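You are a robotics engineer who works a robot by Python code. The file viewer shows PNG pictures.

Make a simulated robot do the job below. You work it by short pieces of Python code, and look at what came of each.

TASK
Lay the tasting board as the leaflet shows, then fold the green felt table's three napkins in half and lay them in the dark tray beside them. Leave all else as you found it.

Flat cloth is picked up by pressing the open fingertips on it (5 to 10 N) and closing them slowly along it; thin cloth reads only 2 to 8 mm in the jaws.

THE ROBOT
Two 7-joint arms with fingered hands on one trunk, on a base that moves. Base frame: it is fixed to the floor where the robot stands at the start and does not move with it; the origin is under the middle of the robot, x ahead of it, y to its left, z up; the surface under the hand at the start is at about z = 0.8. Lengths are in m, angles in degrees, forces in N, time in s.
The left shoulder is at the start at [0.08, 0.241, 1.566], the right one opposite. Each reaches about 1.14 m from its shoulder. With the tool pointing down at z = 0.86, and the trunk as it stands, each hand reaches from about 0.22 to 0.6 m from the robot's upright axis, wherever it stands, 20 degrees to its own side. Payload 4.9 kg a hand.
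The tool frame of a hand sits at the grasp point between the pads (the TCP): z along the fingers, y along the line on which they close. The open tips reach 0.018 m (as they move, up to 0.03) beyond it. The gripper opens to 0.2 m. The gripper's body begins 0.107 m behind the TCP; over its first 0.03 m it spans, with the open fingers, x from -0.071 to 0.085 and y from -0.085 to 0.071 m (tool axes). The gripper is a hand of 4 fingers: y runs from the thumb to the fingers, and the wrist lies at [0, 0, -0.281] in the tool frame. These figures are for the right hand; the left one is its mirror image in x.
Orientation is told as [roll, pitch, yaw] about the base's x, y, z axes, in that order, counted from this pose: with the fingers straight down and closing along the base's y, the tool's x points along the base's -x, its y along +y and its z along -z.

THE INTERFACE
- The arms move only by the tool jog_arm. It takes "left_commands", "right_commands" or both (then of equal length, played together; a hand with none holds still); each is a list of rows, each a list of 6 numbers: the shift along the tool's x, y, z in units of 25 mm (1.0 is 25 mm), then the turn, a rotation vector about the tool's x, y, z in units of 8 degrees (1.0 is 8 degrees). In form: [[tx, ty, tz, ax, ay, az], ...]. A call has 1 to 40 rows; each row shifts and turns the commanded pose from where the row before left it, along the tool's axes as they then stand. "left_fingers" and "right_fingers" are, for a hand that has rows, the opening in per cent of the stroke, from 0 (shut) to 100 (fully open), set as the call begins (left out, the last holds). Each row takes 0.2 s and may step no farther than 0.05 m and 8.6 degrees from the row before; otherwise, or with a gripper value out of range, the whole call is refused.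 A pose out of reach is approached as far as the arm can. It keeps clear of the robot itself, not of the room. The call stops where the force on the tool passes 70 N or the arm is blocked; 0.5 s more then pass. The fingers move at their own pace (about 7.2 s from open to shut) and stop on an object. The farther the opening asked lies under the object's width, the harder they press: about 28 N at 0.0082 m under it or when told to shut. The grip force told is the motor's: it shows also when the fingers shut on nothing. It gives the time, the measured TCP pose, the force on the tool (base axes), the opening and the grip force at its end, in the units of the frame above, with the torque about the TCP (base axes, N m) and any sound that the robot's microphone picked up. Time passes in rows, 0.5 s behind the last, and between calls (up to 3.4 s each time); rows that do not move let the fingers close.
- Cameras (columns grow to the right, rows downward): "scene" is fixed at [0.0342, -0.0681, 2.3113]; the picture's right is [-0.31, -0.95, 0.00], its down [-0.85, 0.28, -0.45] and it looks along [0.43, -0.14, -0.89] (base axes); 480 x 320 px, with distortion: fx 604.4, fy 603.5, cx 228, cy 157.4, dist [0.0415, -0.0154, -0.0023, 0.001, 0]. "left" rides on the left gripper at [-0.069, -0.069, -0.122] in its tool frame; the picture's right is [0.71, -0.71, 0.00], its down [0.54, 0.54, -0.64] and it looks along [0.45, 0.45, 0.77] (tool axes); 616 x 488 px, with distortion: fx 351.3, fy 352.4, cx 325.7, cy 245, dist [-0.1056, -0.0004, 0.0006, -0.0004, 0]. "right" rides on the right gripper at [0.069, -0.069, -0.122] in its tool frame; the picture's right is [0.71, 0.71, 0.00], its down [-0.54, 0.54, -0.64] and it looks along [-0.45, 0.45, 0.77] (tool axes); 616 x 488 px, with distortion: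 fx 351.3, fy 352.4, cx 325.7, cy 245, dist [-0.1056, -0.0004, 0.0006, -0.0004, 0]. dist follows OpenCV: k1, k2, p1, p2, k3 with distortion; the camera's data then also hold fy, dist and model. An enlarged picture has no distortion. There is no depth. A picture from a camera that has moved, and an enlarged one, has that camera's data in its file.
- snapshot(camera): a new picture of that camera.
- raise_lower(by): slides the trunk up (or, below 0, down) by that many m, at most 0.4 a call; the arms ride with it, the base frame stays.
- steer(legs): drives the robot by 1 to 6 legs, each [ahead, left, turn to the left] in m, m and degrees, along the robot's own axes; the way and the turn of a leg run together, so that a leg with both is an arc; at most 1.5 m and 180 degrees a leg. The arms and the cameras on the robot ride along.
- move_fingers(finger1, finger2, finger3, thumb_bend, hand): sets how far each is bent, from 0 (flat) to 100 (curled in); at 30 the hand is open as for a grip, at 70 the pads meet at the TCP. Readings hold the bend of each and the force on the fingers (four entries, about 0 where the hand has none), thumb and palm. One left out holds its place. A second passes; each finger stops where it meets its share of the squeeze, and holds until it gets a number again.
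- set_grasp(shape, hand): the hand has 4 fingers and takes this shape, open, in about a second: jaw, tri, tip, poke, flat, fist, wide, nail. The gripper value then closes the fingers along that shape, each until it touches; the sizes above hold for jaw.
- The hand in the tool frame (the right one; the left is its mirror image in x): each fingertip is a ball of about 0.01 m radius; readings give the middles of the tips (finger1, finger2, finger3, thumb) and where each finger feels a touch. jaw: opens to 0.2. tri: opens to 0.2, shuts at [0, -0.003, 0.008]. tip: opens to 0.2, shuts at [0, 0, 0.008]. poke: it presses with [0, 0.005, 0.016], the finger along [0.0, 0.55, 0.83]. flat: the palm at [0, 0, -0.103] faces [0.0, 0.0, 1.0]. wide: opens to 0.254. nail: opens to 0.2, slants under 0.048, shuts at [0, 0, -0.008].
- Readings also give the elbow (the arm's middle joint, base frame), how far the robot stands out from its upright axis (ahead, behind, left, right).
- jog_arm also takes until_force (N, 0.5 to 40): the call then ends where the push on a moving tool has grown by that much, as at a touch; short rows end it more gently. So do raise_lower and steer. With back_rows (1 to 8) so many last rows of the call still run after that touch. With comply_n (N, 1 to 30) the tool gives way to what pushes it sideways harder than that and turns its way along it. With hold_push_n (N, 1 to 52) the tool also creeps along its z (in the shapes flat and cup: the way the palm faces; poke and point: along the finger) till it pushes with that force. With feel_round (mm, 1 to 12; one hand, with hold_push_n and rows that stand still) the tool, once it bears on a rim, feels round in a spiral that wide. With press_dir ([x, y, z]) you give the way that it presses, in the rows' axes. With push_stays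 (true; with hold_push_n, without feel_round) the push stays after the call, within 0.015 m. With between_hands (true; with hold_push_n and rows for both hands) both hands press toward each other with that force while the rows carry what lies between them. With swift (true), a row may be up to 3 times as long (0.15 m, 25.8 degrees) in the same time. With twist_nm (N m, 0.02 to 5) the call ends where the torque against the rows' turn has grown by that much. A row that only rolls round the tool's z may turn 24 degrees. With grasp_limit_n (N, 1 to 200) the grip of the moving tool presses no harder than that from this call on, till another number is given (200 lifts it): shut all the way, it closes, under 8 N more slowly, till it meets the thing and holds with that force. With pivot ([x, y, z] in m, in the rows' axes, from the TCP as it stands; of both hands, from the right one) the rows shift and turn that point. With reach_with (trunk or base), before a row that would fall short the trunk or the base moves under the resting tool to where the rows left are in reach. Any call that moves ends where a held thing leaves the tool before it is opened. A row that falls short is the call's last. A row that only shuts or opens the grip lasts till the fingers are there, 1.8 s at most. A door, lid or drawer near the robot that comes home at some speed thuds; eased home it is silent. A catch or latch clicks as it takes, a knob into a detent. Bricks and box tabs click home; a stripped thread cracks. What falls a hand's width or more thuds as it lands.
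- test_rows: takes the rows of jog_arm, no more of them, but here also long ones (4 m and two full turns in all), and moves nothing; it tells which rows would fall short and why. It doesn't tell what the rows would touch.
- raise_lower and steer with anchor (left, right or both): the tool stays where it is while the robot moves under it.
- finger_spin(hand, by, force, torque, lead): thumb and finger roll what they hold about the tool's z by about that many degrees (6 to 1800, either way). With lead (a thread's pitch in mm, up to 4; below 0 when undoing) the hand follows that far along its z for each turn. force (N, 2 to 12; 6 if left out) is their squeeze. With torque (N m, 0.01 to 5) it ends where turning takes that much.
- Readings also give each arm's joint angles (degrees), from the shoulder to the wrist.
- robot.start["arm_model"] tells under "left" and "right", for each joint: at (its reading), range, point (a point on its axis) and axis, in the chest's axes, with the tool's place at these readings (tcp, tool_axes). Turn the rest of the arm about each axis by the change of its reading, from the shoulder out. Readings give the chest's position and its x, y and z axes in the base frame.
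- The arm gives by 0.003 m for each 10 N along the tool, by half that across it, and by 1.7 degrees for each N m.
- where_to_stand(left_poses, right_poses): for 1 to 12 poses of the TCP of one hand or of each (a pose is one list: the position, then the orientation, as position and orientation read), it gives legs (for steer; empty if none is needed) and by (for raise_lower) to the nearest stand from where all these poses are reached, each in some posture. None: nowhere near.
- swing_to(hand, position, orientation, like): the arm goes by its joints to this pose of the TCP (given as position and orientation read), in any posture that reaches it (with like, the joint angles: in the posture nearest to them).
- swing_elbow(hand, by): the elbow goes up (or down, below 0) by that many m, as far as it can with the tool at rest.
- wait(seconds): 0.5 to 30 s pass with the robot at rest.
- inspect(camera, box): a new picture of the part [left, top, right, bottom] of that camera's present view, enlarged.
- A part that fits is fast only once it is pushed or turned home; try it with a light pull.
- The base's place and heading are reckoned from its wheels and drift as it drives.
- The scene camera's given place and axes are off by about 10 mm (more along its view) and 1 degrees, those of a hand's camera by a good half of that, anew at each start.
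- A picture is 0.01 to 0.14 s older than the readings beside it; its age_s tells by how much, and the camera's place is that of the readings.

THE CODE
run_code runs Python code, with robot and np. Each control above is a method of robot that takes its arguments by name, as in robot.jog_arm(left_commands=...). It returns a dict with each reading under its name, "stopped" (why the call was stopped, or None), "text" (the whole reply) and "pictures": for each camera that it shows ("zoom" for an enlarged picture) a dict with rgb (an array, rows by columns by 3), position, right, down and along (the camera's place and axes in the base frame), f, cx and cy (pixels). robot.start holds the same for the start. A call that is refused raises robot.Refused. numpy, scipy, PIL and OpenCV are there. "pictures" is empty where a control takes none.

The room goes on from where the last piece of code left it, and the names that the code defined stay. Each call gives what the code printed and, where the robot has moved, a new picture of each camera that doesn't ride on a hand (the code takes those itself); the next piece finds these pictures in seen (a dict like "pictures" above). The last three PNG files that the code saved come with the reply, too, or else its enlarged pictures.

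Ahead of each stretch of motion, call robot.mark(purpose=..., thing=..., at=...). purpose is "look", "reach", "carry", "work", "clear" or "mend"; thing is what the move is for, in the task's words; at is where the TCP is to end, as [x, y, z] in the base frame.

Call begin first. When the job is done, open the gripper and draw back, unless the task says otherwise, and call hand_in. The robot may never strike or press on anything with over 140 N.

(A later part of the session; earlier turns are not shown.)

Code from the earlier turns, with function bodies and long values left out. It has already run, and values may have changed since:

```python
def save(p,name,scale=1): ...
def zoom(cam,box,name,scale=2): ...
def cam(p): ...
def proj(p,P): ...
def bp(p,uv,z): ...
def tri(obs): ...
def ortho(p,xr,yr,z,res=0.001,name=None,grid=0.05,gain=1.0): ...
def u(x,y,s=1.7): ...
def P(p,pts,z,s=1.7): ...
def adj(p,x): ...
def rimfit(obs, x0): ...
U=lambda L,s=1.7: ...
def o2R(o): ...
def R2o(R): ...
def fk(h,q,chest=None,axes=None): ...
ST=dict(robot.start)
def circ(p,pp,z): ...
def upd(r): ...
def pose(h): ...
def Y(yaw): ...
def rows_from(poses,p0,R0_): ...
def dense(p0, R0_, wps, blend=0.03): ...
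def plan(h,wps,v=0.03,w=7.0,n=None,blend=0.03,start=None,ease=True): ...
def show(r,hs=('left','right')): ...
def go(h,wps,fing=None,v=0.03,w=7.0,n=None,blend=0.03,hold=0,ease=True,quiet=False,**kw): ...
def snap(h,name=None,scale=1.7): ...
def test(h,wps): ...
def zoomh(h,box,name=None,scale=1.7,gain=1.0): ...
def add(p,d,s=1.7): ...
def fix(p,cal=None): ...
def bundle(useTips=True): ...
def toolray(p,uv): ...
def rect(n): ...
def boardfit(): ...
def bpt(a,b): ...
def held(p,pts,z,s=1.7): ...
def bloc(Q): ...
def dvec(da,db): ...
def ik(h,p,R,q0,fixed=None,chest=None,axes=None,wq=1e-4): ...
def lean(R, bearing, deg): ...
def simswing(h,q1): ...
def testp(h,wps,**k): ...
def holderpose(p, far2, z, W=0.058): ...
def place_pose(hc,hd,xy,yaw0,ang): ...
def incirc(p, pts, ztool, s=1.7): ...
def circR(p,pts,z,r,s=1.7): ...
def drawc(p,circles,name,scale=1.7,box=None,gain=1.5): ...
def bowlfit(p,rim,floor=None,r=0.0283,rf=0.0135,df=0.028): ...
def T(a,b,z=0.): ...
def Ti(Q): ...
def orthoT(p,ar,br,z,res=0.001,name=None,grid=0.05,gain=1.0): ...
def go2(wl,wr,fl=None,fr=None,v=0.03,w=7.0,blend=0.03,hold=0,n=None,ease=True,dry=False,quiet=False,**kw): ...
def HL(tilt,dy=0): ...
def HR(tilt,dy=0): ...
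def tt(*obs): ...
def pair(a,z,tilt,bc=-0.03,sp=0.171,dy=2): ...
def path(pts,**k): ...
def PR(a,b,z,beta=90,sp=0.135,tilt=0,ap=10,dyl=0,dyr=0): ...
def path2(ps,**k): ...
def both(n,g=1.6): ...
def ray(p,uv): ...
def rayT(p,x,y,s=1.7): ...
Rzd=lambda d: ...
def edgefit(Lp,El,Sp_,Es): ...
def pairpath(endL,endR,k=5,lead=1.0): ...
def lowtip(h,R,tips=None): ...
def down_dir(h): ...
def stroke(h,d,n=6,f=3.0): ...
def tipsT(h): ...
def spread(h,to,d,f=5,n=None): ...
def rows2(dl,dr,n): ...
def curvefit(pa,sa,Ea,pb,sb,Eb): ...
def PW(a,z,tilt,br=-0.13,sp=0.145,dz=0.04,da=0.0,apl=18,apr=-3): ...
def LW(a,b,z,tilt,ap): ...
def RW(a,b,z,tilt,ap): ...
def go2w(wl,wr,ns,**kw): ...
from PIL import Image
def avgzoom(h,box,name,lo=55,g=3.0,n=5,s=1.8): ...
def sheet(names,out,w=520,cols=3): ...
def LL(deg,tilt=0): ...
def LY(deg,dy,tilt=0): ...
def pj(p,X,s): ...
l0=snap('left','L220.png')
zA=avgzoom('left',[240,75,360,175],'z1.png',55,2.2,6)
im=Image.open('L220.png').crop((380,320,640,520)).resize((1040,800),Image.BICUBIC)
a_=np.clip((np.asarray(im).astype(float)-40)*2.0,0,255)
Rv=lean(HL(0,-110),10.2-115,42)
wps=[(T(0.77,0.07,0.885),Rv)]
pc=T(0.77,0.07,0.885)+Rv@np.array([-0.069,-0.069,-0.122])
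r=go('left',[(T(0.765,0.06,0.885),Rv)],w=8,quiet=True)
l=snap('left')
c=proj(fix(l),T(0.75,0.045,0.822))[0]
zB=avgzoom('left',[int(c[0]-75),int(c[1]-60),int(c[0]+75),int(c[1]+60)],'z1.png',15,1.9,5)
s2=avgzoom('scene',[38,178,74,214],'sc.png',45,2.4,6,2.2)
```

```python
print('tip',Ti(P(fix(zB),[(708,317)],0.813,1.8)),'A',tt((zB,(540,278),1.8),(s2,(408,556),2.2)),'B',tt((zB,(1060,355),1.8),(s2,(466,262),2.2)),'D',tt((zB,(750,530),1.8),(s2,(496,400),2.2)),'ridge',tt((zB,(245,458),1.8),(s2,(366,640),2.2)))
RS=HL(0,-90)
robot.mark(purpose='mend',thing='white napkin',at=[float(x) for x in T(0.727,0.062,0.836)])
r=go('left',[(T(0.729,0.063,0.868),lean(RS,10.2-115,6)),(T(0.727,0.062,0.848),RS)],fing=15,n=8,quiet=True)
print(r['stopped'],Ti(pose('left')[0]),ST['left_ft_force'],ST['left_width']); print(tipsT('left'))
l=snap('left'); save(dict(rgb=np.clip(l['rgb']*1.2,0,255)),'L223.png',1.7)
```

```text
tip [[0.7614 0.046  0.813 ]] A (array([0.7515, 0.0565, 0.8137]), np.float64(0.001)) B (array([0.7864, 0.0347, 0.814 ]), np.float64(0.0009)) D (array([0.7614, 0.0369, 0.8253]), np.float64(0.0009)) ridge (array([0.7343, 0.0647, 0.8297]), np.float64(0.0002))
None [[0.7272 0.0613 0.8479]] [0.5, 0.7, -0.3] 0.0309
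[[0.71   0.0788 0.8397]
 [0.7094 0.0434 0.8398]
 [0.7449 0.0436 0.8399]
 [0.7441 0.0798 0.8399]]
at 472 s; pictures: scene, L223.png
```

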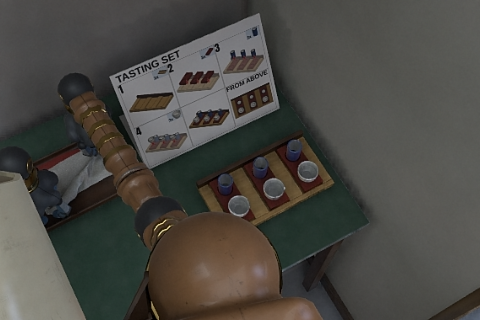

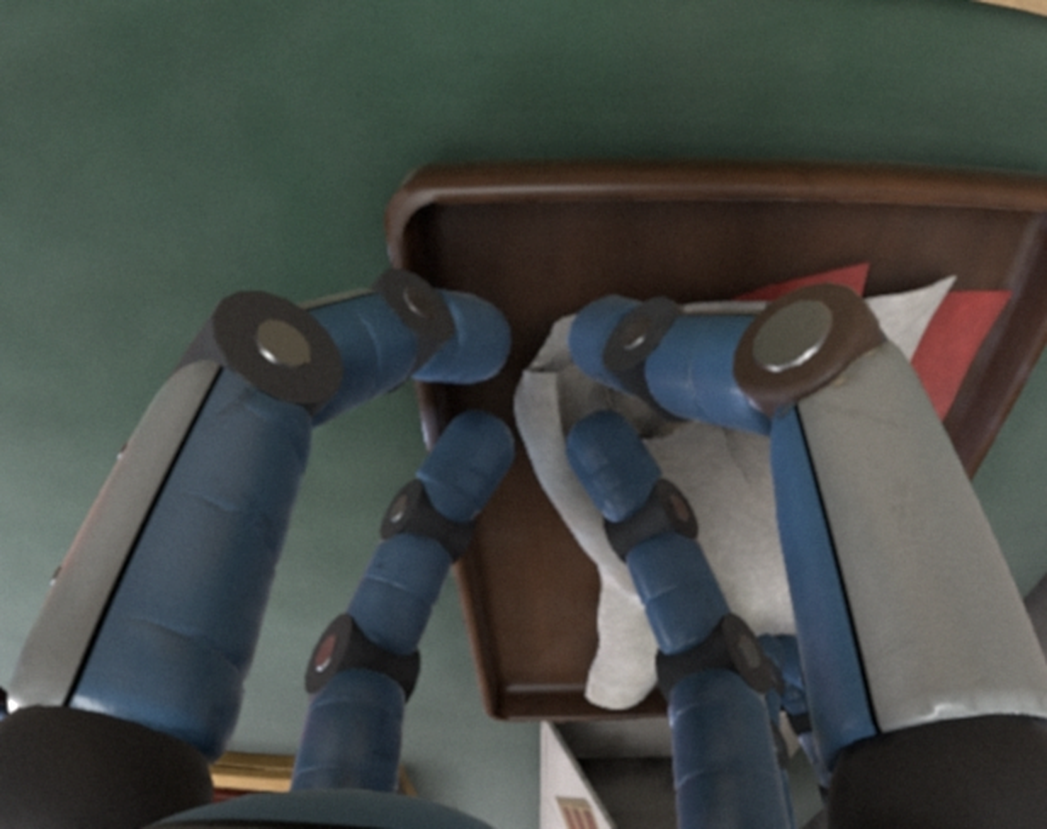

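```python
r=go('left',[(T(0.727,0.058,0.834),RS)],n=2,quiet=True)
r=go('left',[],fing=0,hold=7,quiet=True)
print(r['stopped'],Ti(pose('left')[0]),ST['left_ft_force'],ST['left_width']); print(tipsT('left'))
robot.mark(purpose='work',thing='white napkin',at=[float(x) for x in T(0.815,0.08,0.84)])
RS2=lean(RS,10.2-90,15)
r=go('left',[(T(0.737,0.061,0.868),lean(RS,10.2-90,8)),(T(0.775,0.07,0.888),RS2)],n=7,quiet=True)
print(r['stopped'],Ti(pose('left')[0]),ST['left_ft_force'],ST['left_width']); print(tipsT('left'))
l=snap('left'); save(dict(rgb=np.clip(l['rgb']*1.2,0,255)),'L224.png',1.7)
s1=avgzoom('scene',[20,140,90,210],'sc.png',20,2.2,3,2.4)
```

```text
None [[0.7263 0.0583 0.834 ]] [0.0, 0.0, 1.0] 0.0
[[0.7196 0.0647 0.8209]
 [0.7173 0.0518 0.822 ]
 [0.7345 0.0517 0.8202]
 [0.7329 0.0651 0.824 ]]
None [[0.7754 0.0699 0.8881]] [0.5, -0.8, 0.1] 0.0
[[0.7687 0.0728 0.8738]
 [0.7664 0.0606 0.8781]
 [0.7837 0.06   0.8764]
 [0.782  0.074  0.8767]]
at 477 s; pictures: scene, L224.png, sc.png
```

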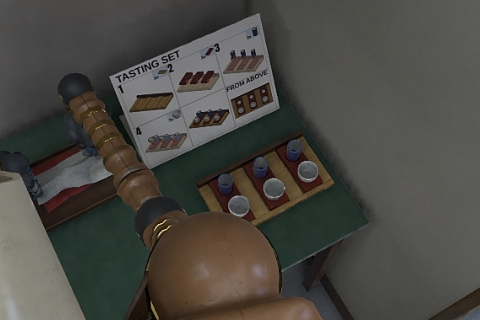

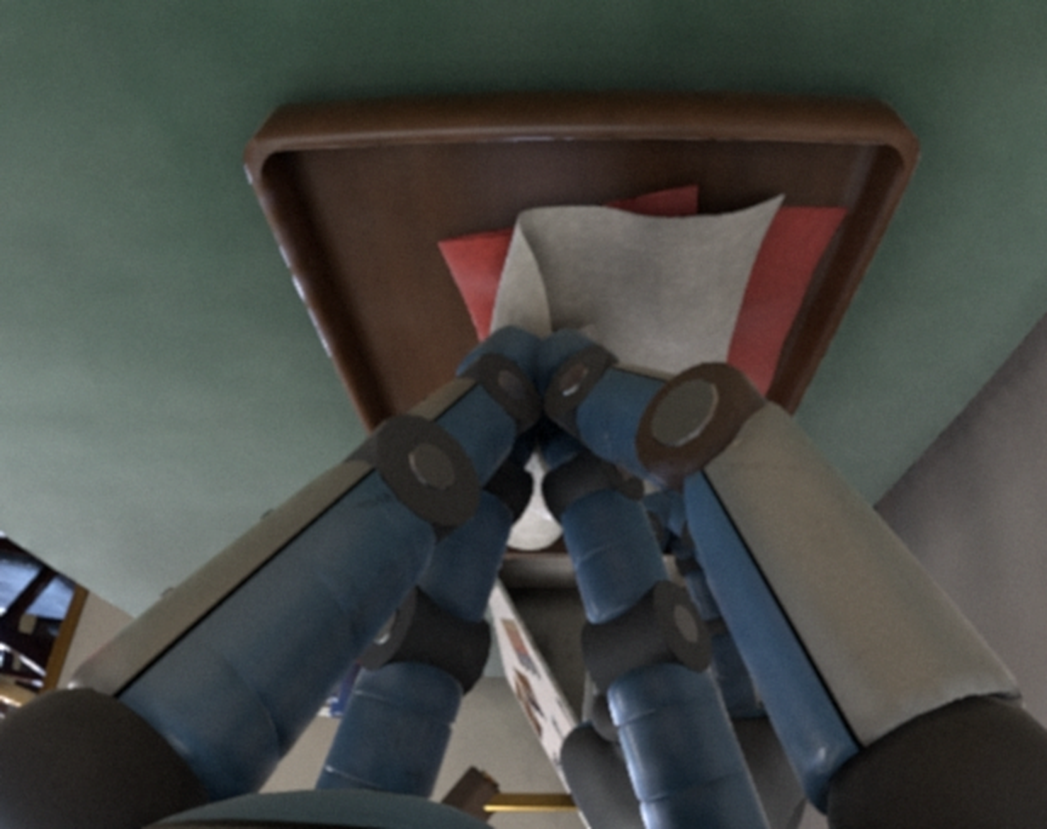

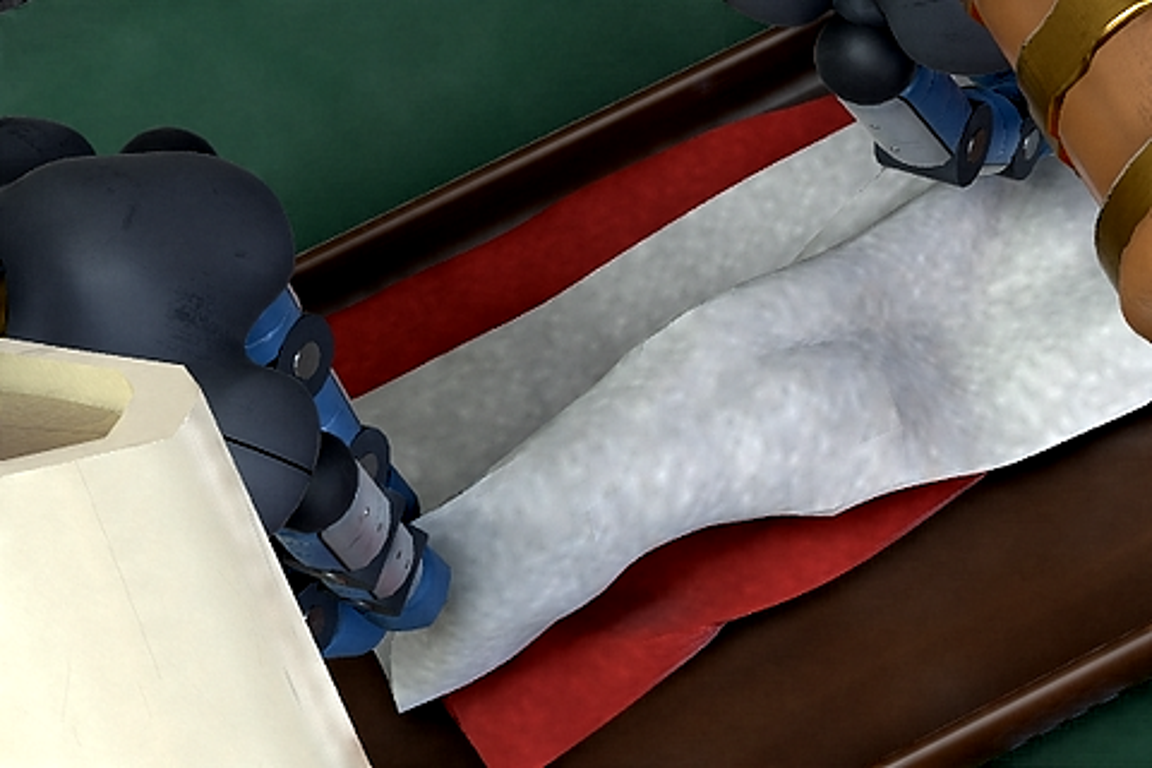

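```python
Image.open('O61.png').save('c1.png'); Image.open('L61.png').save('c2.png')
print(Ti(P(fix(l),[(697,187),(845,210),(783,195),(440,242)],0.808)))
z1=avgzoom('left',[340,80,520,220],'z1.png',10,1.9,4)
```

```text
[[0.8259 0.0889 0.808 ]
 [0.8788 0.0821 0.808 ]
 [0.8553 0.0869 0.808 ]
 [0.7396 0.0663 0.808 ]]
at 477 s; pictures: c1.png, c2.png, z1.png
```

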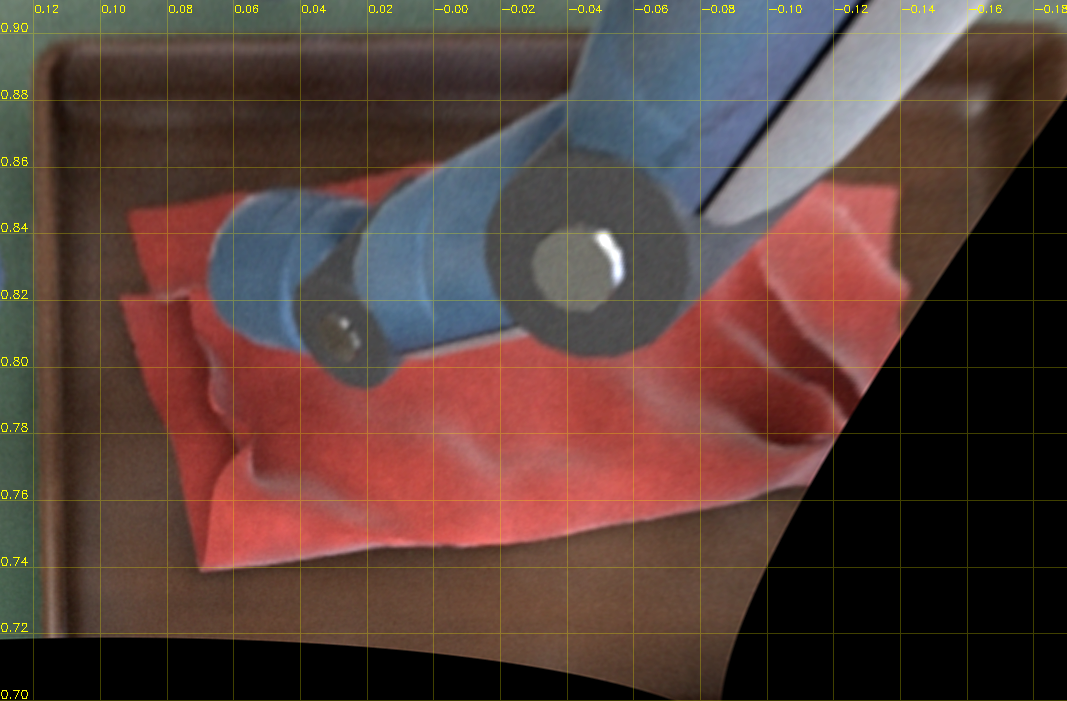

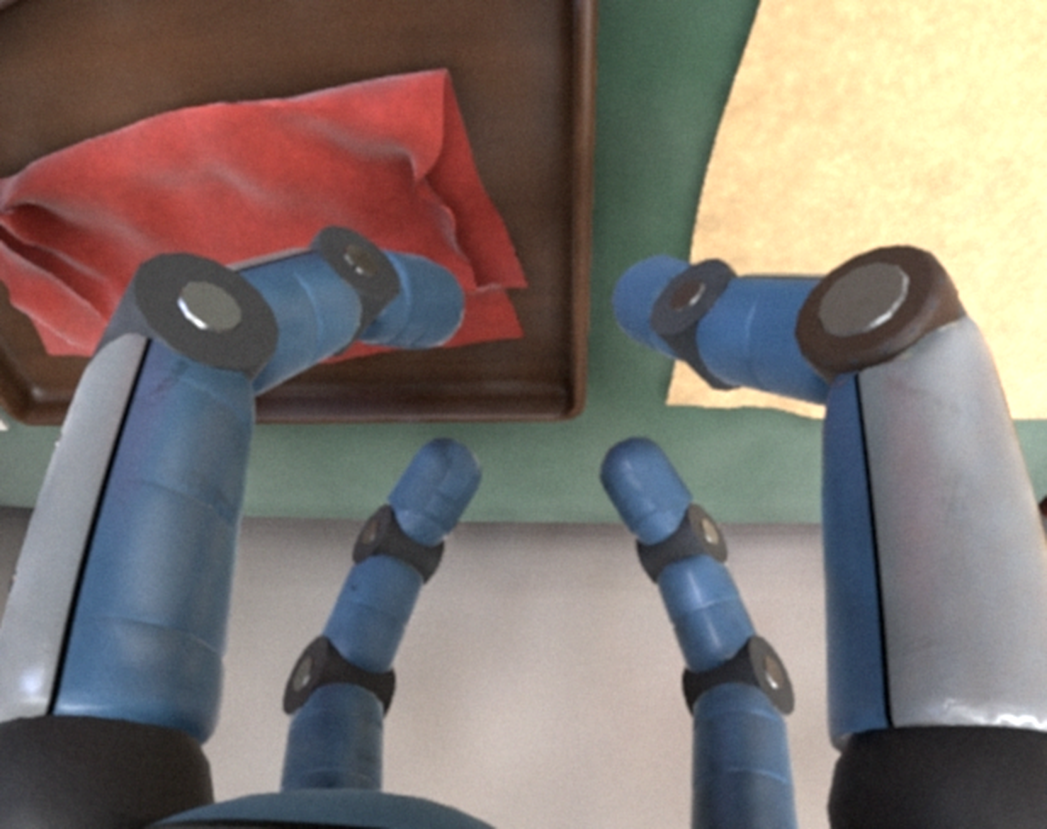

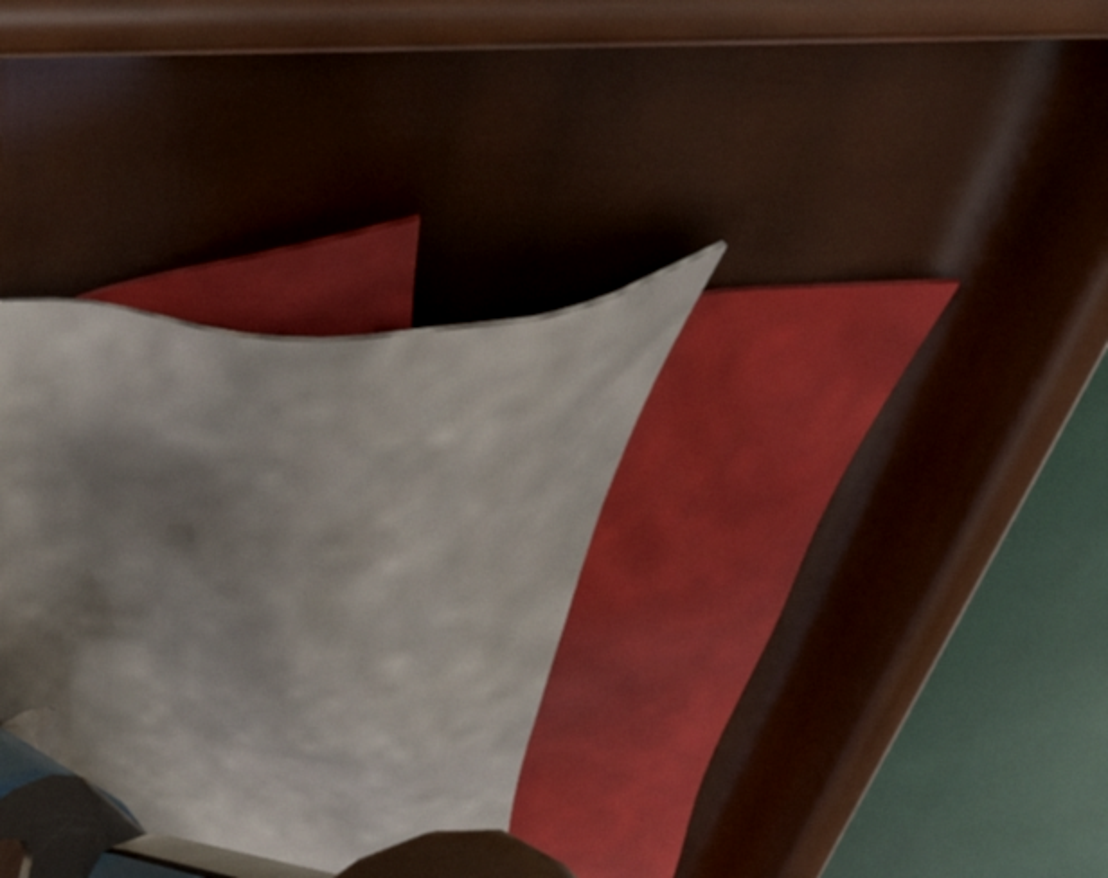

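```python
r=go('left',[(T(0.81,0.076,0.892),RS2),(T(0.842,0.079,0.886),RS2)],n=6,quiet=True)
print(r['stopped'],Ti(pose('left')[0]),ST['left_ft_force'],ST['left_width'])
l=snap('left'); save(dict(rgb=np.clip(l['rgb']*1.2,0,255)),'L225.png',1.7)
s1=avgzoom('scene',[20,140,90,210],'sc.png',20,2.2,3,2.4)
z1=avgzoom('left',[220,90,420,250],'z1.png',10,1.7,3)
```

```text
None [[0.8419 0.0791 0.8863]] [0.0, 1.0, -1.0] 0.0
at 479 s; pictures: scene, L225.png, sc.png, z1.png
```

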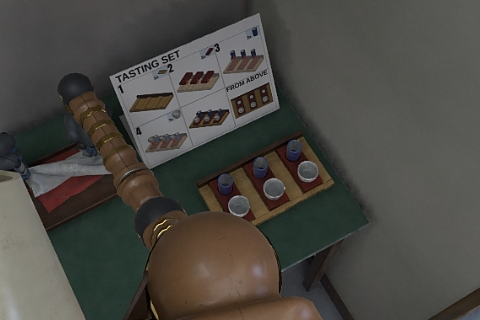

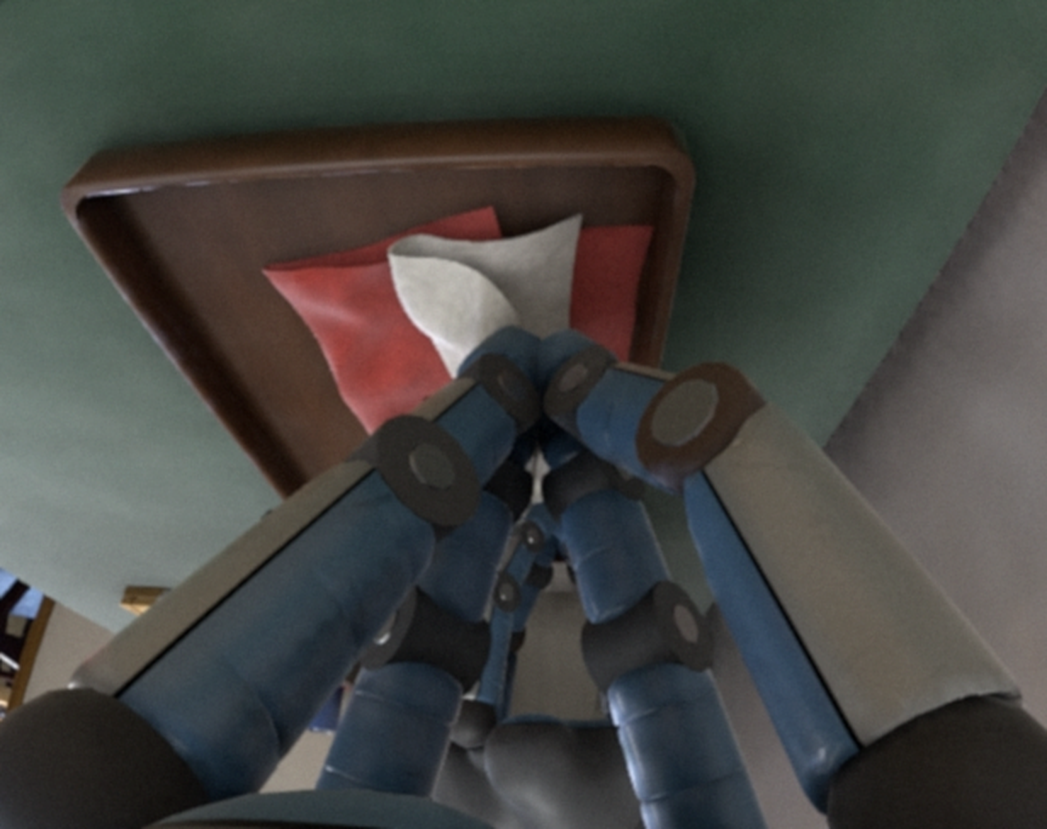

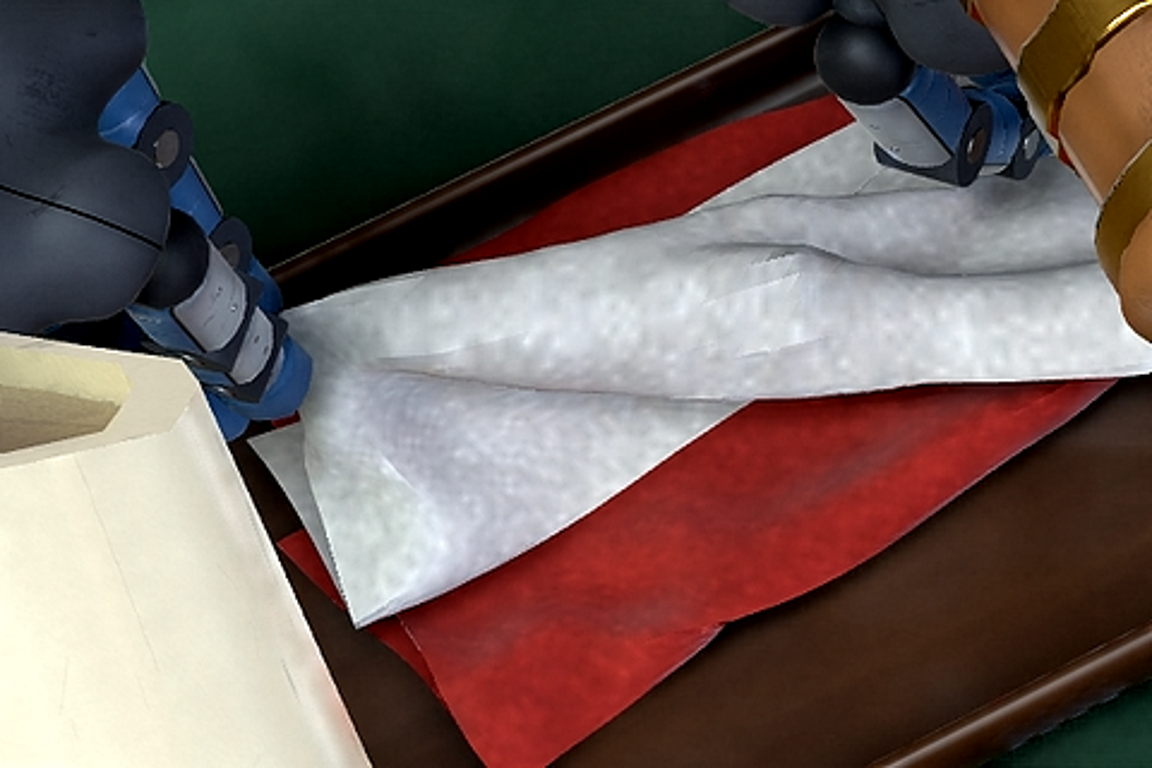

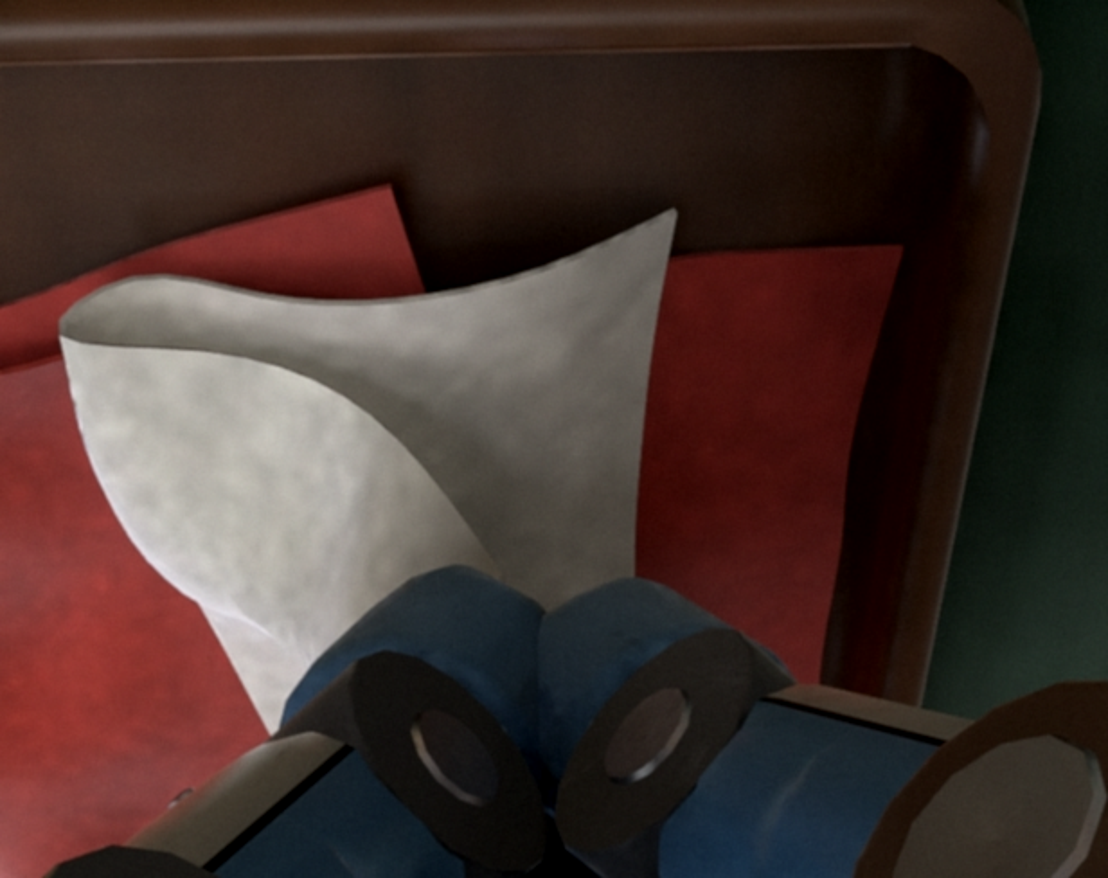

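```python
r=go('left',[(T(0.839,0.081,0.862),RS2),(T(0.827,0.082,0.846),lean(RS,10.2-90,12)),(T(0.811,0.082,0.838),lean(RS,10.2-90,6))],n=8,blend=0.008,quiet=True)
print(r['stopped'],Ti(pose('left')[0]),ST['left_ft_force'],ST['left_width']); print(tipsT('left'))
l=snap('left'); save(dict(rgb=np.clip(l['rgb']*1.2,0,255)),'L226.png',1.7)
s1=avgzoom('scene',[20,140,90,210],'sc.png',20,2.2,3,2.4)
```

```text
None [[0.8108 0.0812 0.8374]] [1.0, 0.1, -0.1] 0.0
[[0.8041 0.0863 0.8237]
 [0.8018 0.0735 0.8261]
 [0.8191 0.0733 0.8243]
 [0.8173 0.087  0.8267]]
at 481 s; pictures: scene, L226.png, sc.png
```

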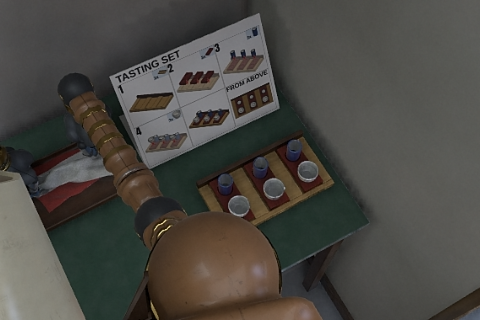

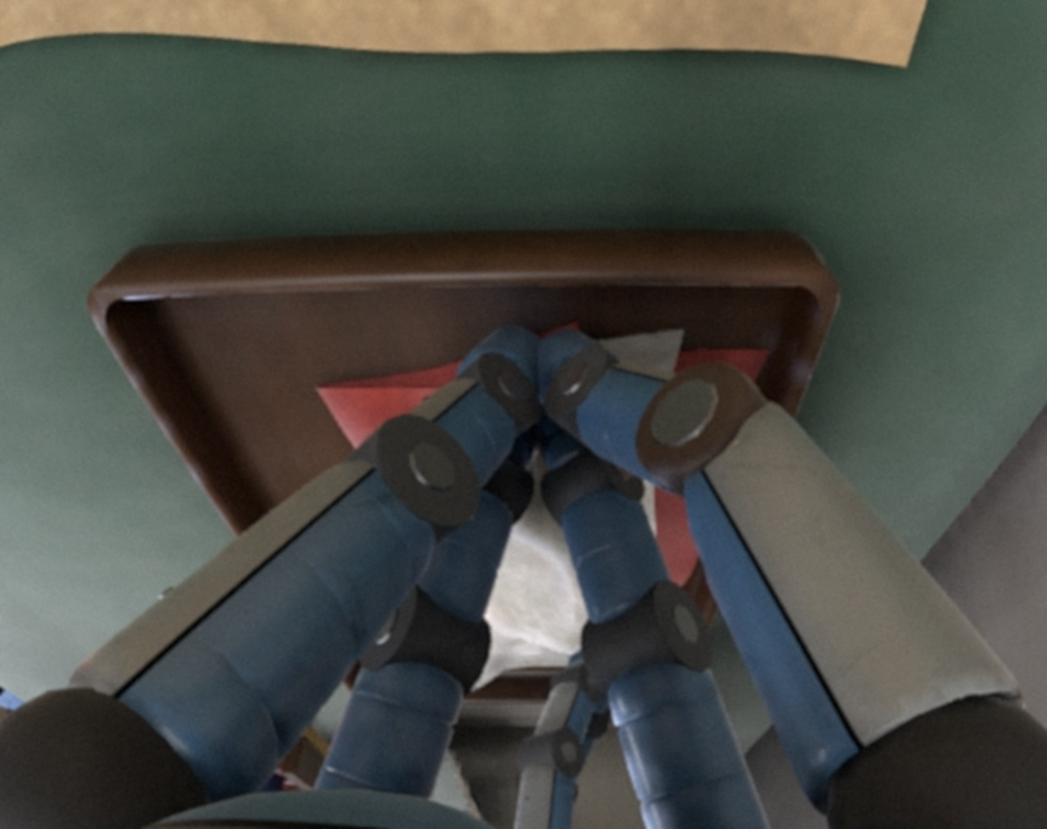

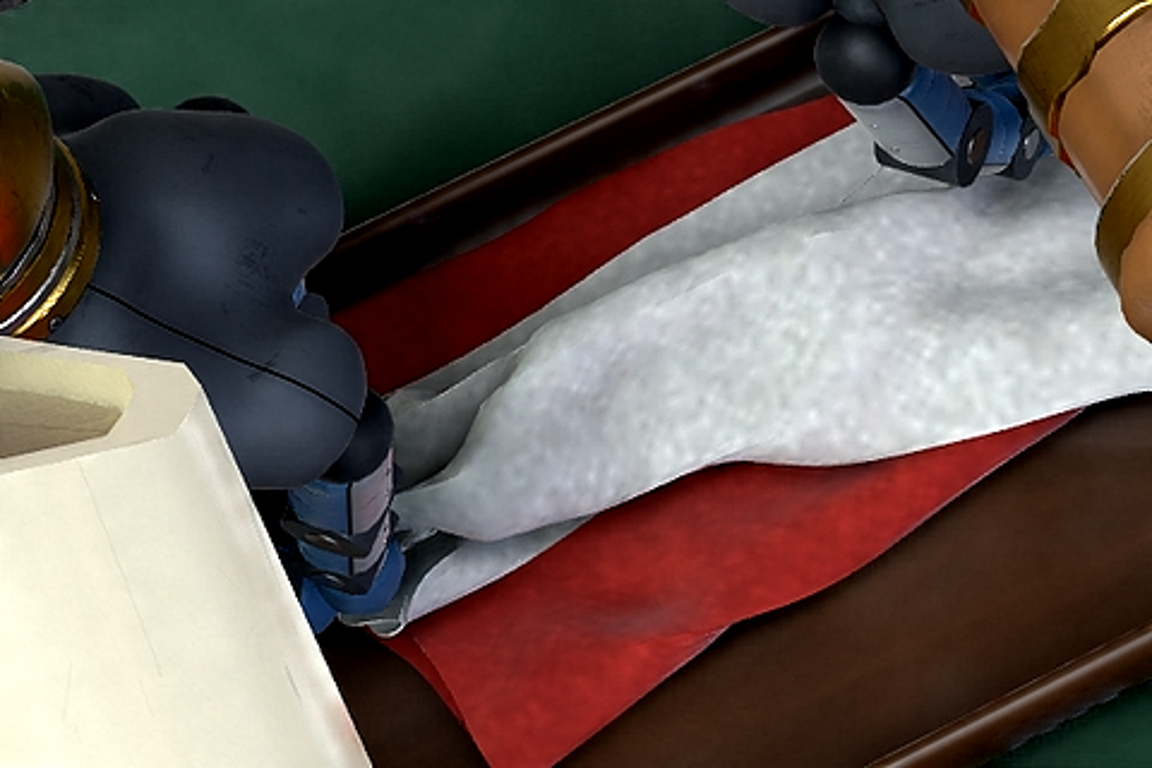

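```python
r=go('left',[(T(0.806,0.083,0.839),lean(RS,10.2-90,3))],fing=16,n=5,quiet=True)
l0=snap('left'); save(dict(rgb=np.clip(l0['rgb']*1.2,0,255)),'L227.png',1.7)
Rv=lean(HL(0,-100),10.2-100,28)
r=go('left',[(T(0.806,0.088,0.862),lean(RS,10.2-90,10)),(T(0.83,0.085,0.89),Rv)],n=6,quiet=True)
print(r['stopped'],Ti(pose('left')[0]),ST['left_ft_force'],ST['left_width'])
l=snap('left'); save(dict(rgb=np.clip(l['rgb']*1.2,0,255)),'L228.png',1.7)
s1=avgzoom('scene',[20,140,90,210],'sc.png',20,2.2,3,2.4)
z1=avgzoom('left',[200,70,420,250],'z1.png',10,1.7,3)
```

```text
None [[0.8305 0.0857 0.8898]] [0.4, 0.6, -0.2] 0.0325
at 484 s; pictures: scene, L228.png, sc.png, z1.png
```

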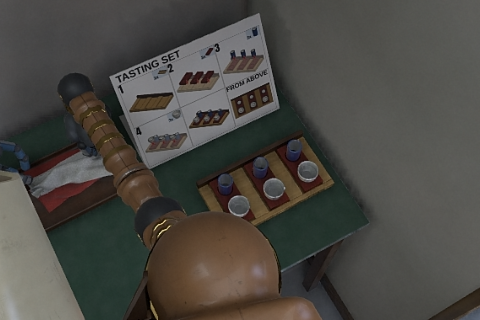

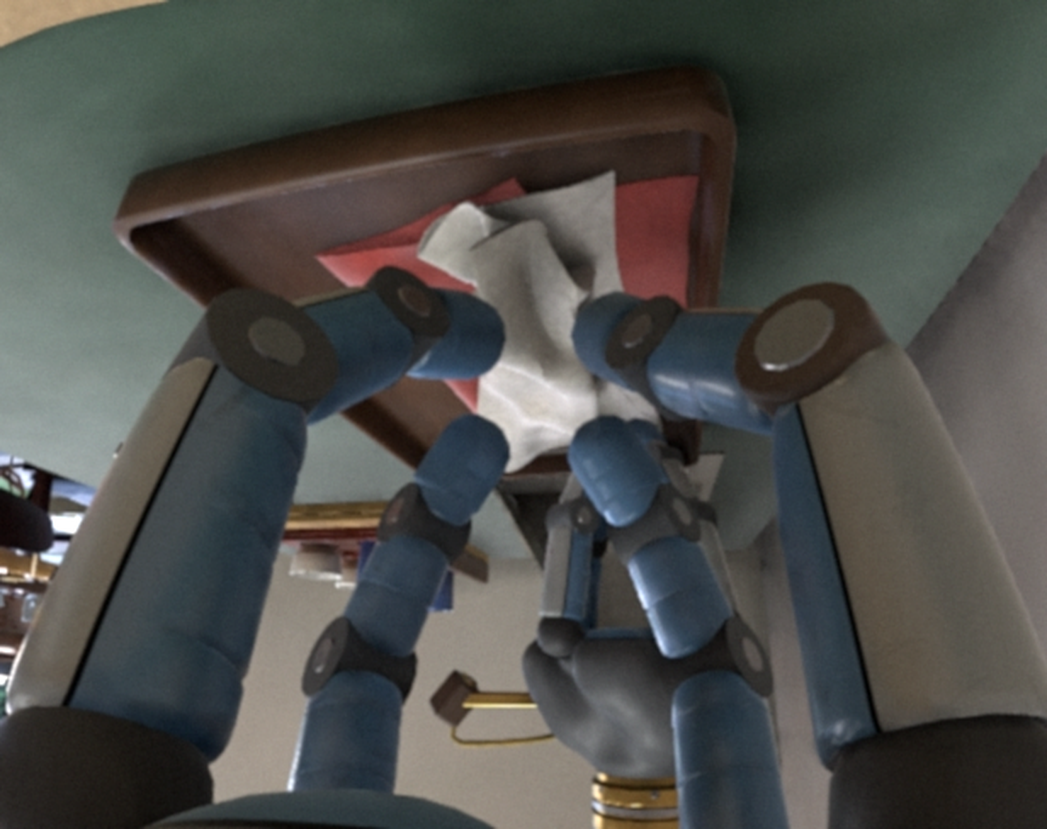

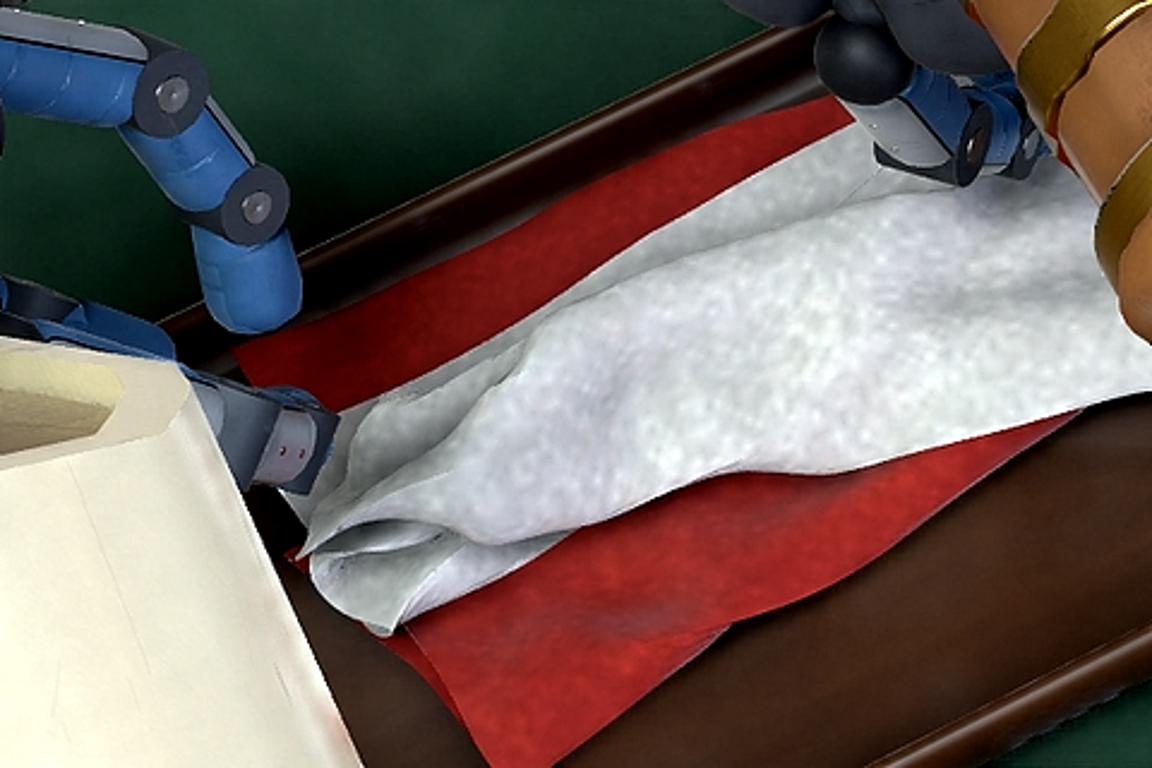

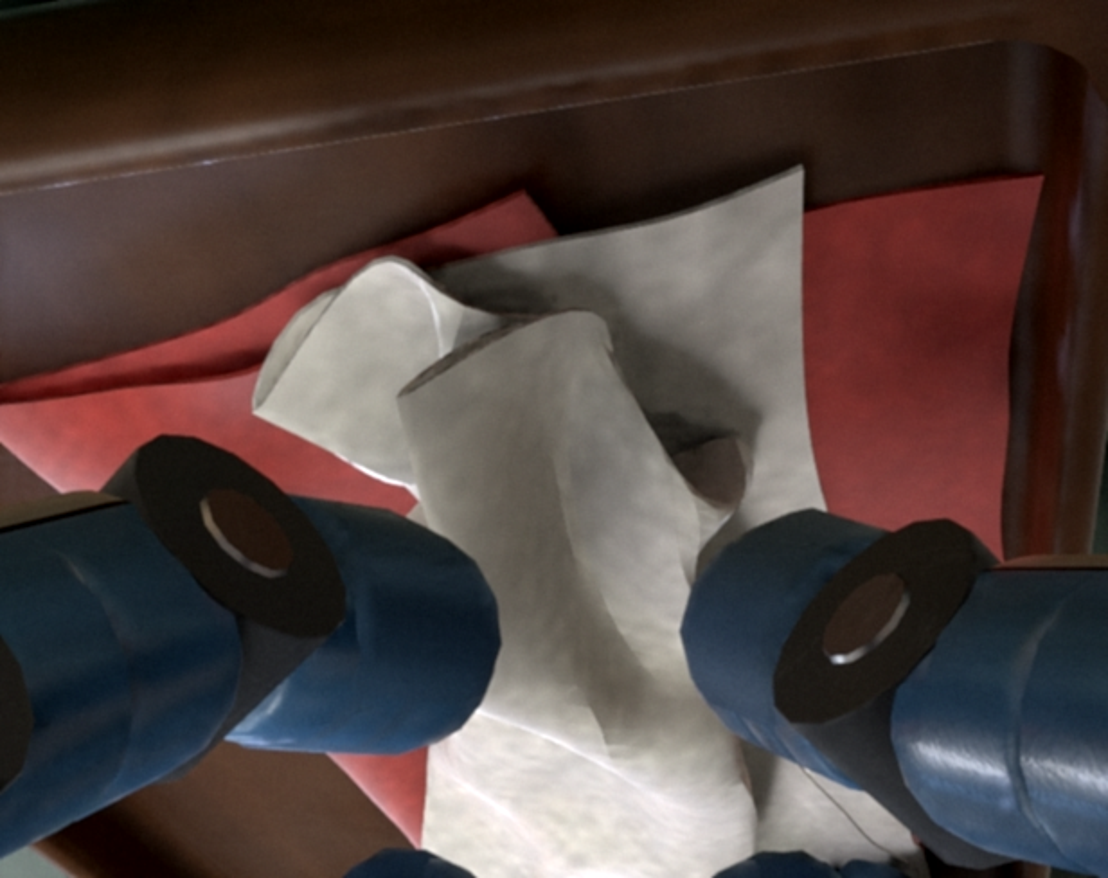

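```python
zB=avgzoom('left',[295,115,375,195],'z1.png',15,1.9,6)
s2=avgzoom('scene',[26,170,60,204],'sc.png',45,2.2,6,2.2)
```

```text
at 484 s; pictures: z1.png, sc.png
```

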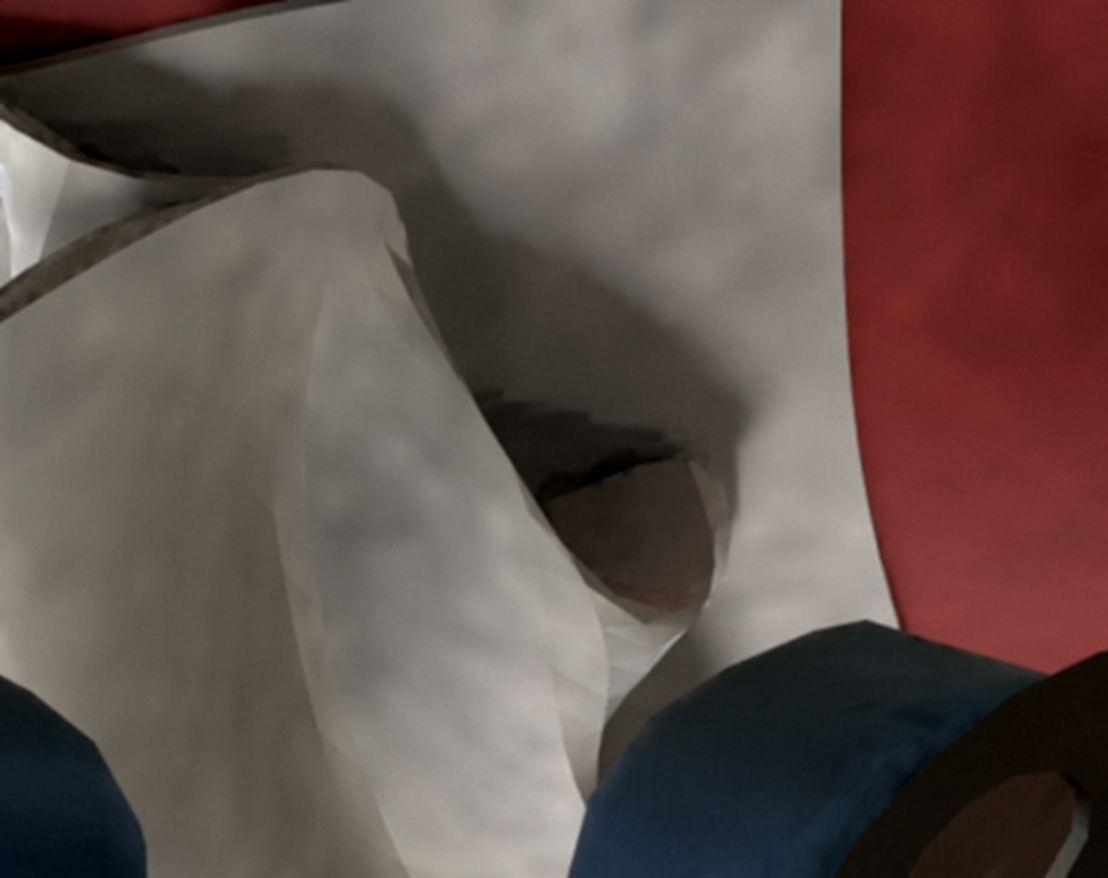

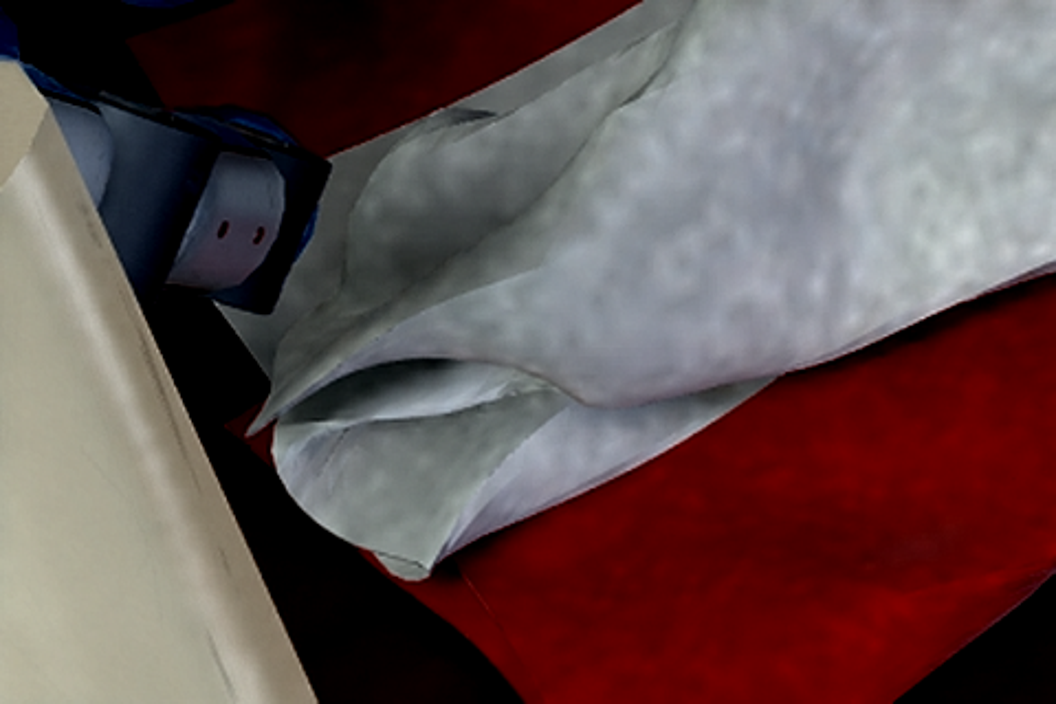

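```python
print('B',tt((zB,(700,463),1.8),(s2,(400,140),2.2)), Ti(P(fix(zB),[(700,463),(540,500)],0.814,1.8)))
print('A',tt((zB,(385,190),1.8),(s2,(282,348),2.2)))
print('pleat3',tt((z1,(398,395),1.8),(s2,(247,434),2.2)))
print('pleat2',tt((z1,(395,258),1.8),(s2,(274,432),2.2)))
print('foldloop',tt((z1,(253,410),1.8),(s2,(430,570),2.2)))
print('lowcorner',Ti(P(fix(z1),[(803,166),(525,191),(1043,177)],0.810,1.8)))
print('notch',tt((zB,(660,620),1.8),(s2,(348,250),2.2)))
o=orthoT(s1,(0.72,0.90),(-0.12,0.12),0.82,0.0003,'o1.png',0.02,1.7)
```

```text
B (array([0.8446, 0.0564, 0.8198]), np.float64(0.0005)) [[0.8436 0.0492 0.814 ]
 [0.834  0.0473 0.814 ]]
A (array([0.8286, 0.0796, 0.8164]), np.float64(0.0022))
pleat3 (array([0.8088, 0.0869, 0.8318]), np.float64(0.0))
pleat2 (array([0.8117, 0.0878, 0.8167]), np.float64(0.0041))
foldloop (array([0.7858, 0.074 , 0.8207]), np.float64(0.0002))
lowcorner [[0.8548 0.0908 0.81  ]
 [0.8239 0.0923 0.81  ]
 [0.8809 0.0849 0.81  ]]
notch (array([0.8359, 0.0643, 0.8299]), np.float64(0.0075))
at 484 s; pictures: o1.png
```

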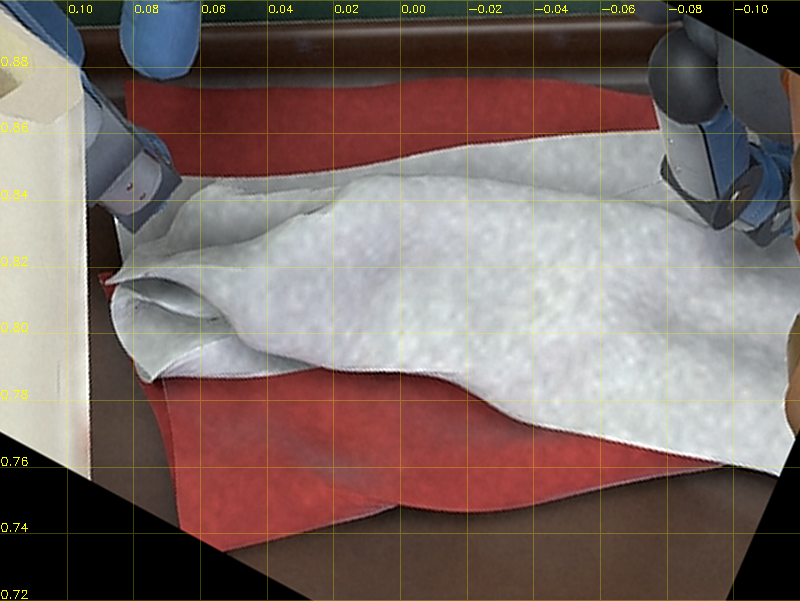

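```python
robot.mark(purpose='work',thing='white napkin',at=[float(x) for x in T(0.803,0.022,0.845)])
R10=lean(RS,10.2-90,9)
r=go('left',[(T(0.808,0.035,0.885),lean(RS,10.2-90,14)),(T(0.803,0.024,0.868),R10)],fing=27,n=6,quiet=True)
print(r['stopped'],Ti(pose('left')[0]),ST['left_ft_force'],ST['left_width']); print(tipsT('left'))
l2=snap('left'); save(dict(rgb=np.clip(l2['rgb']*1.2,0,255)),'L229.png',1.7)
z2=avgzoom('left',[210,110,430,300],'z1.png',30,1.5,3)
```

```text
None [[0.802  0.0231 0.8684]] [-0.3, 1.8, -0.2] 0.053
[[ 0.7762  0.0471  0.856 ]
 [ 0.7765 -0.0028  0.864 ]
 [ 0.8278 -0.0035  0.864 ]
 [ 0.828   0.0473  0.8556]]
at 485 s; pictures: scene, L229.png, z1.png
```

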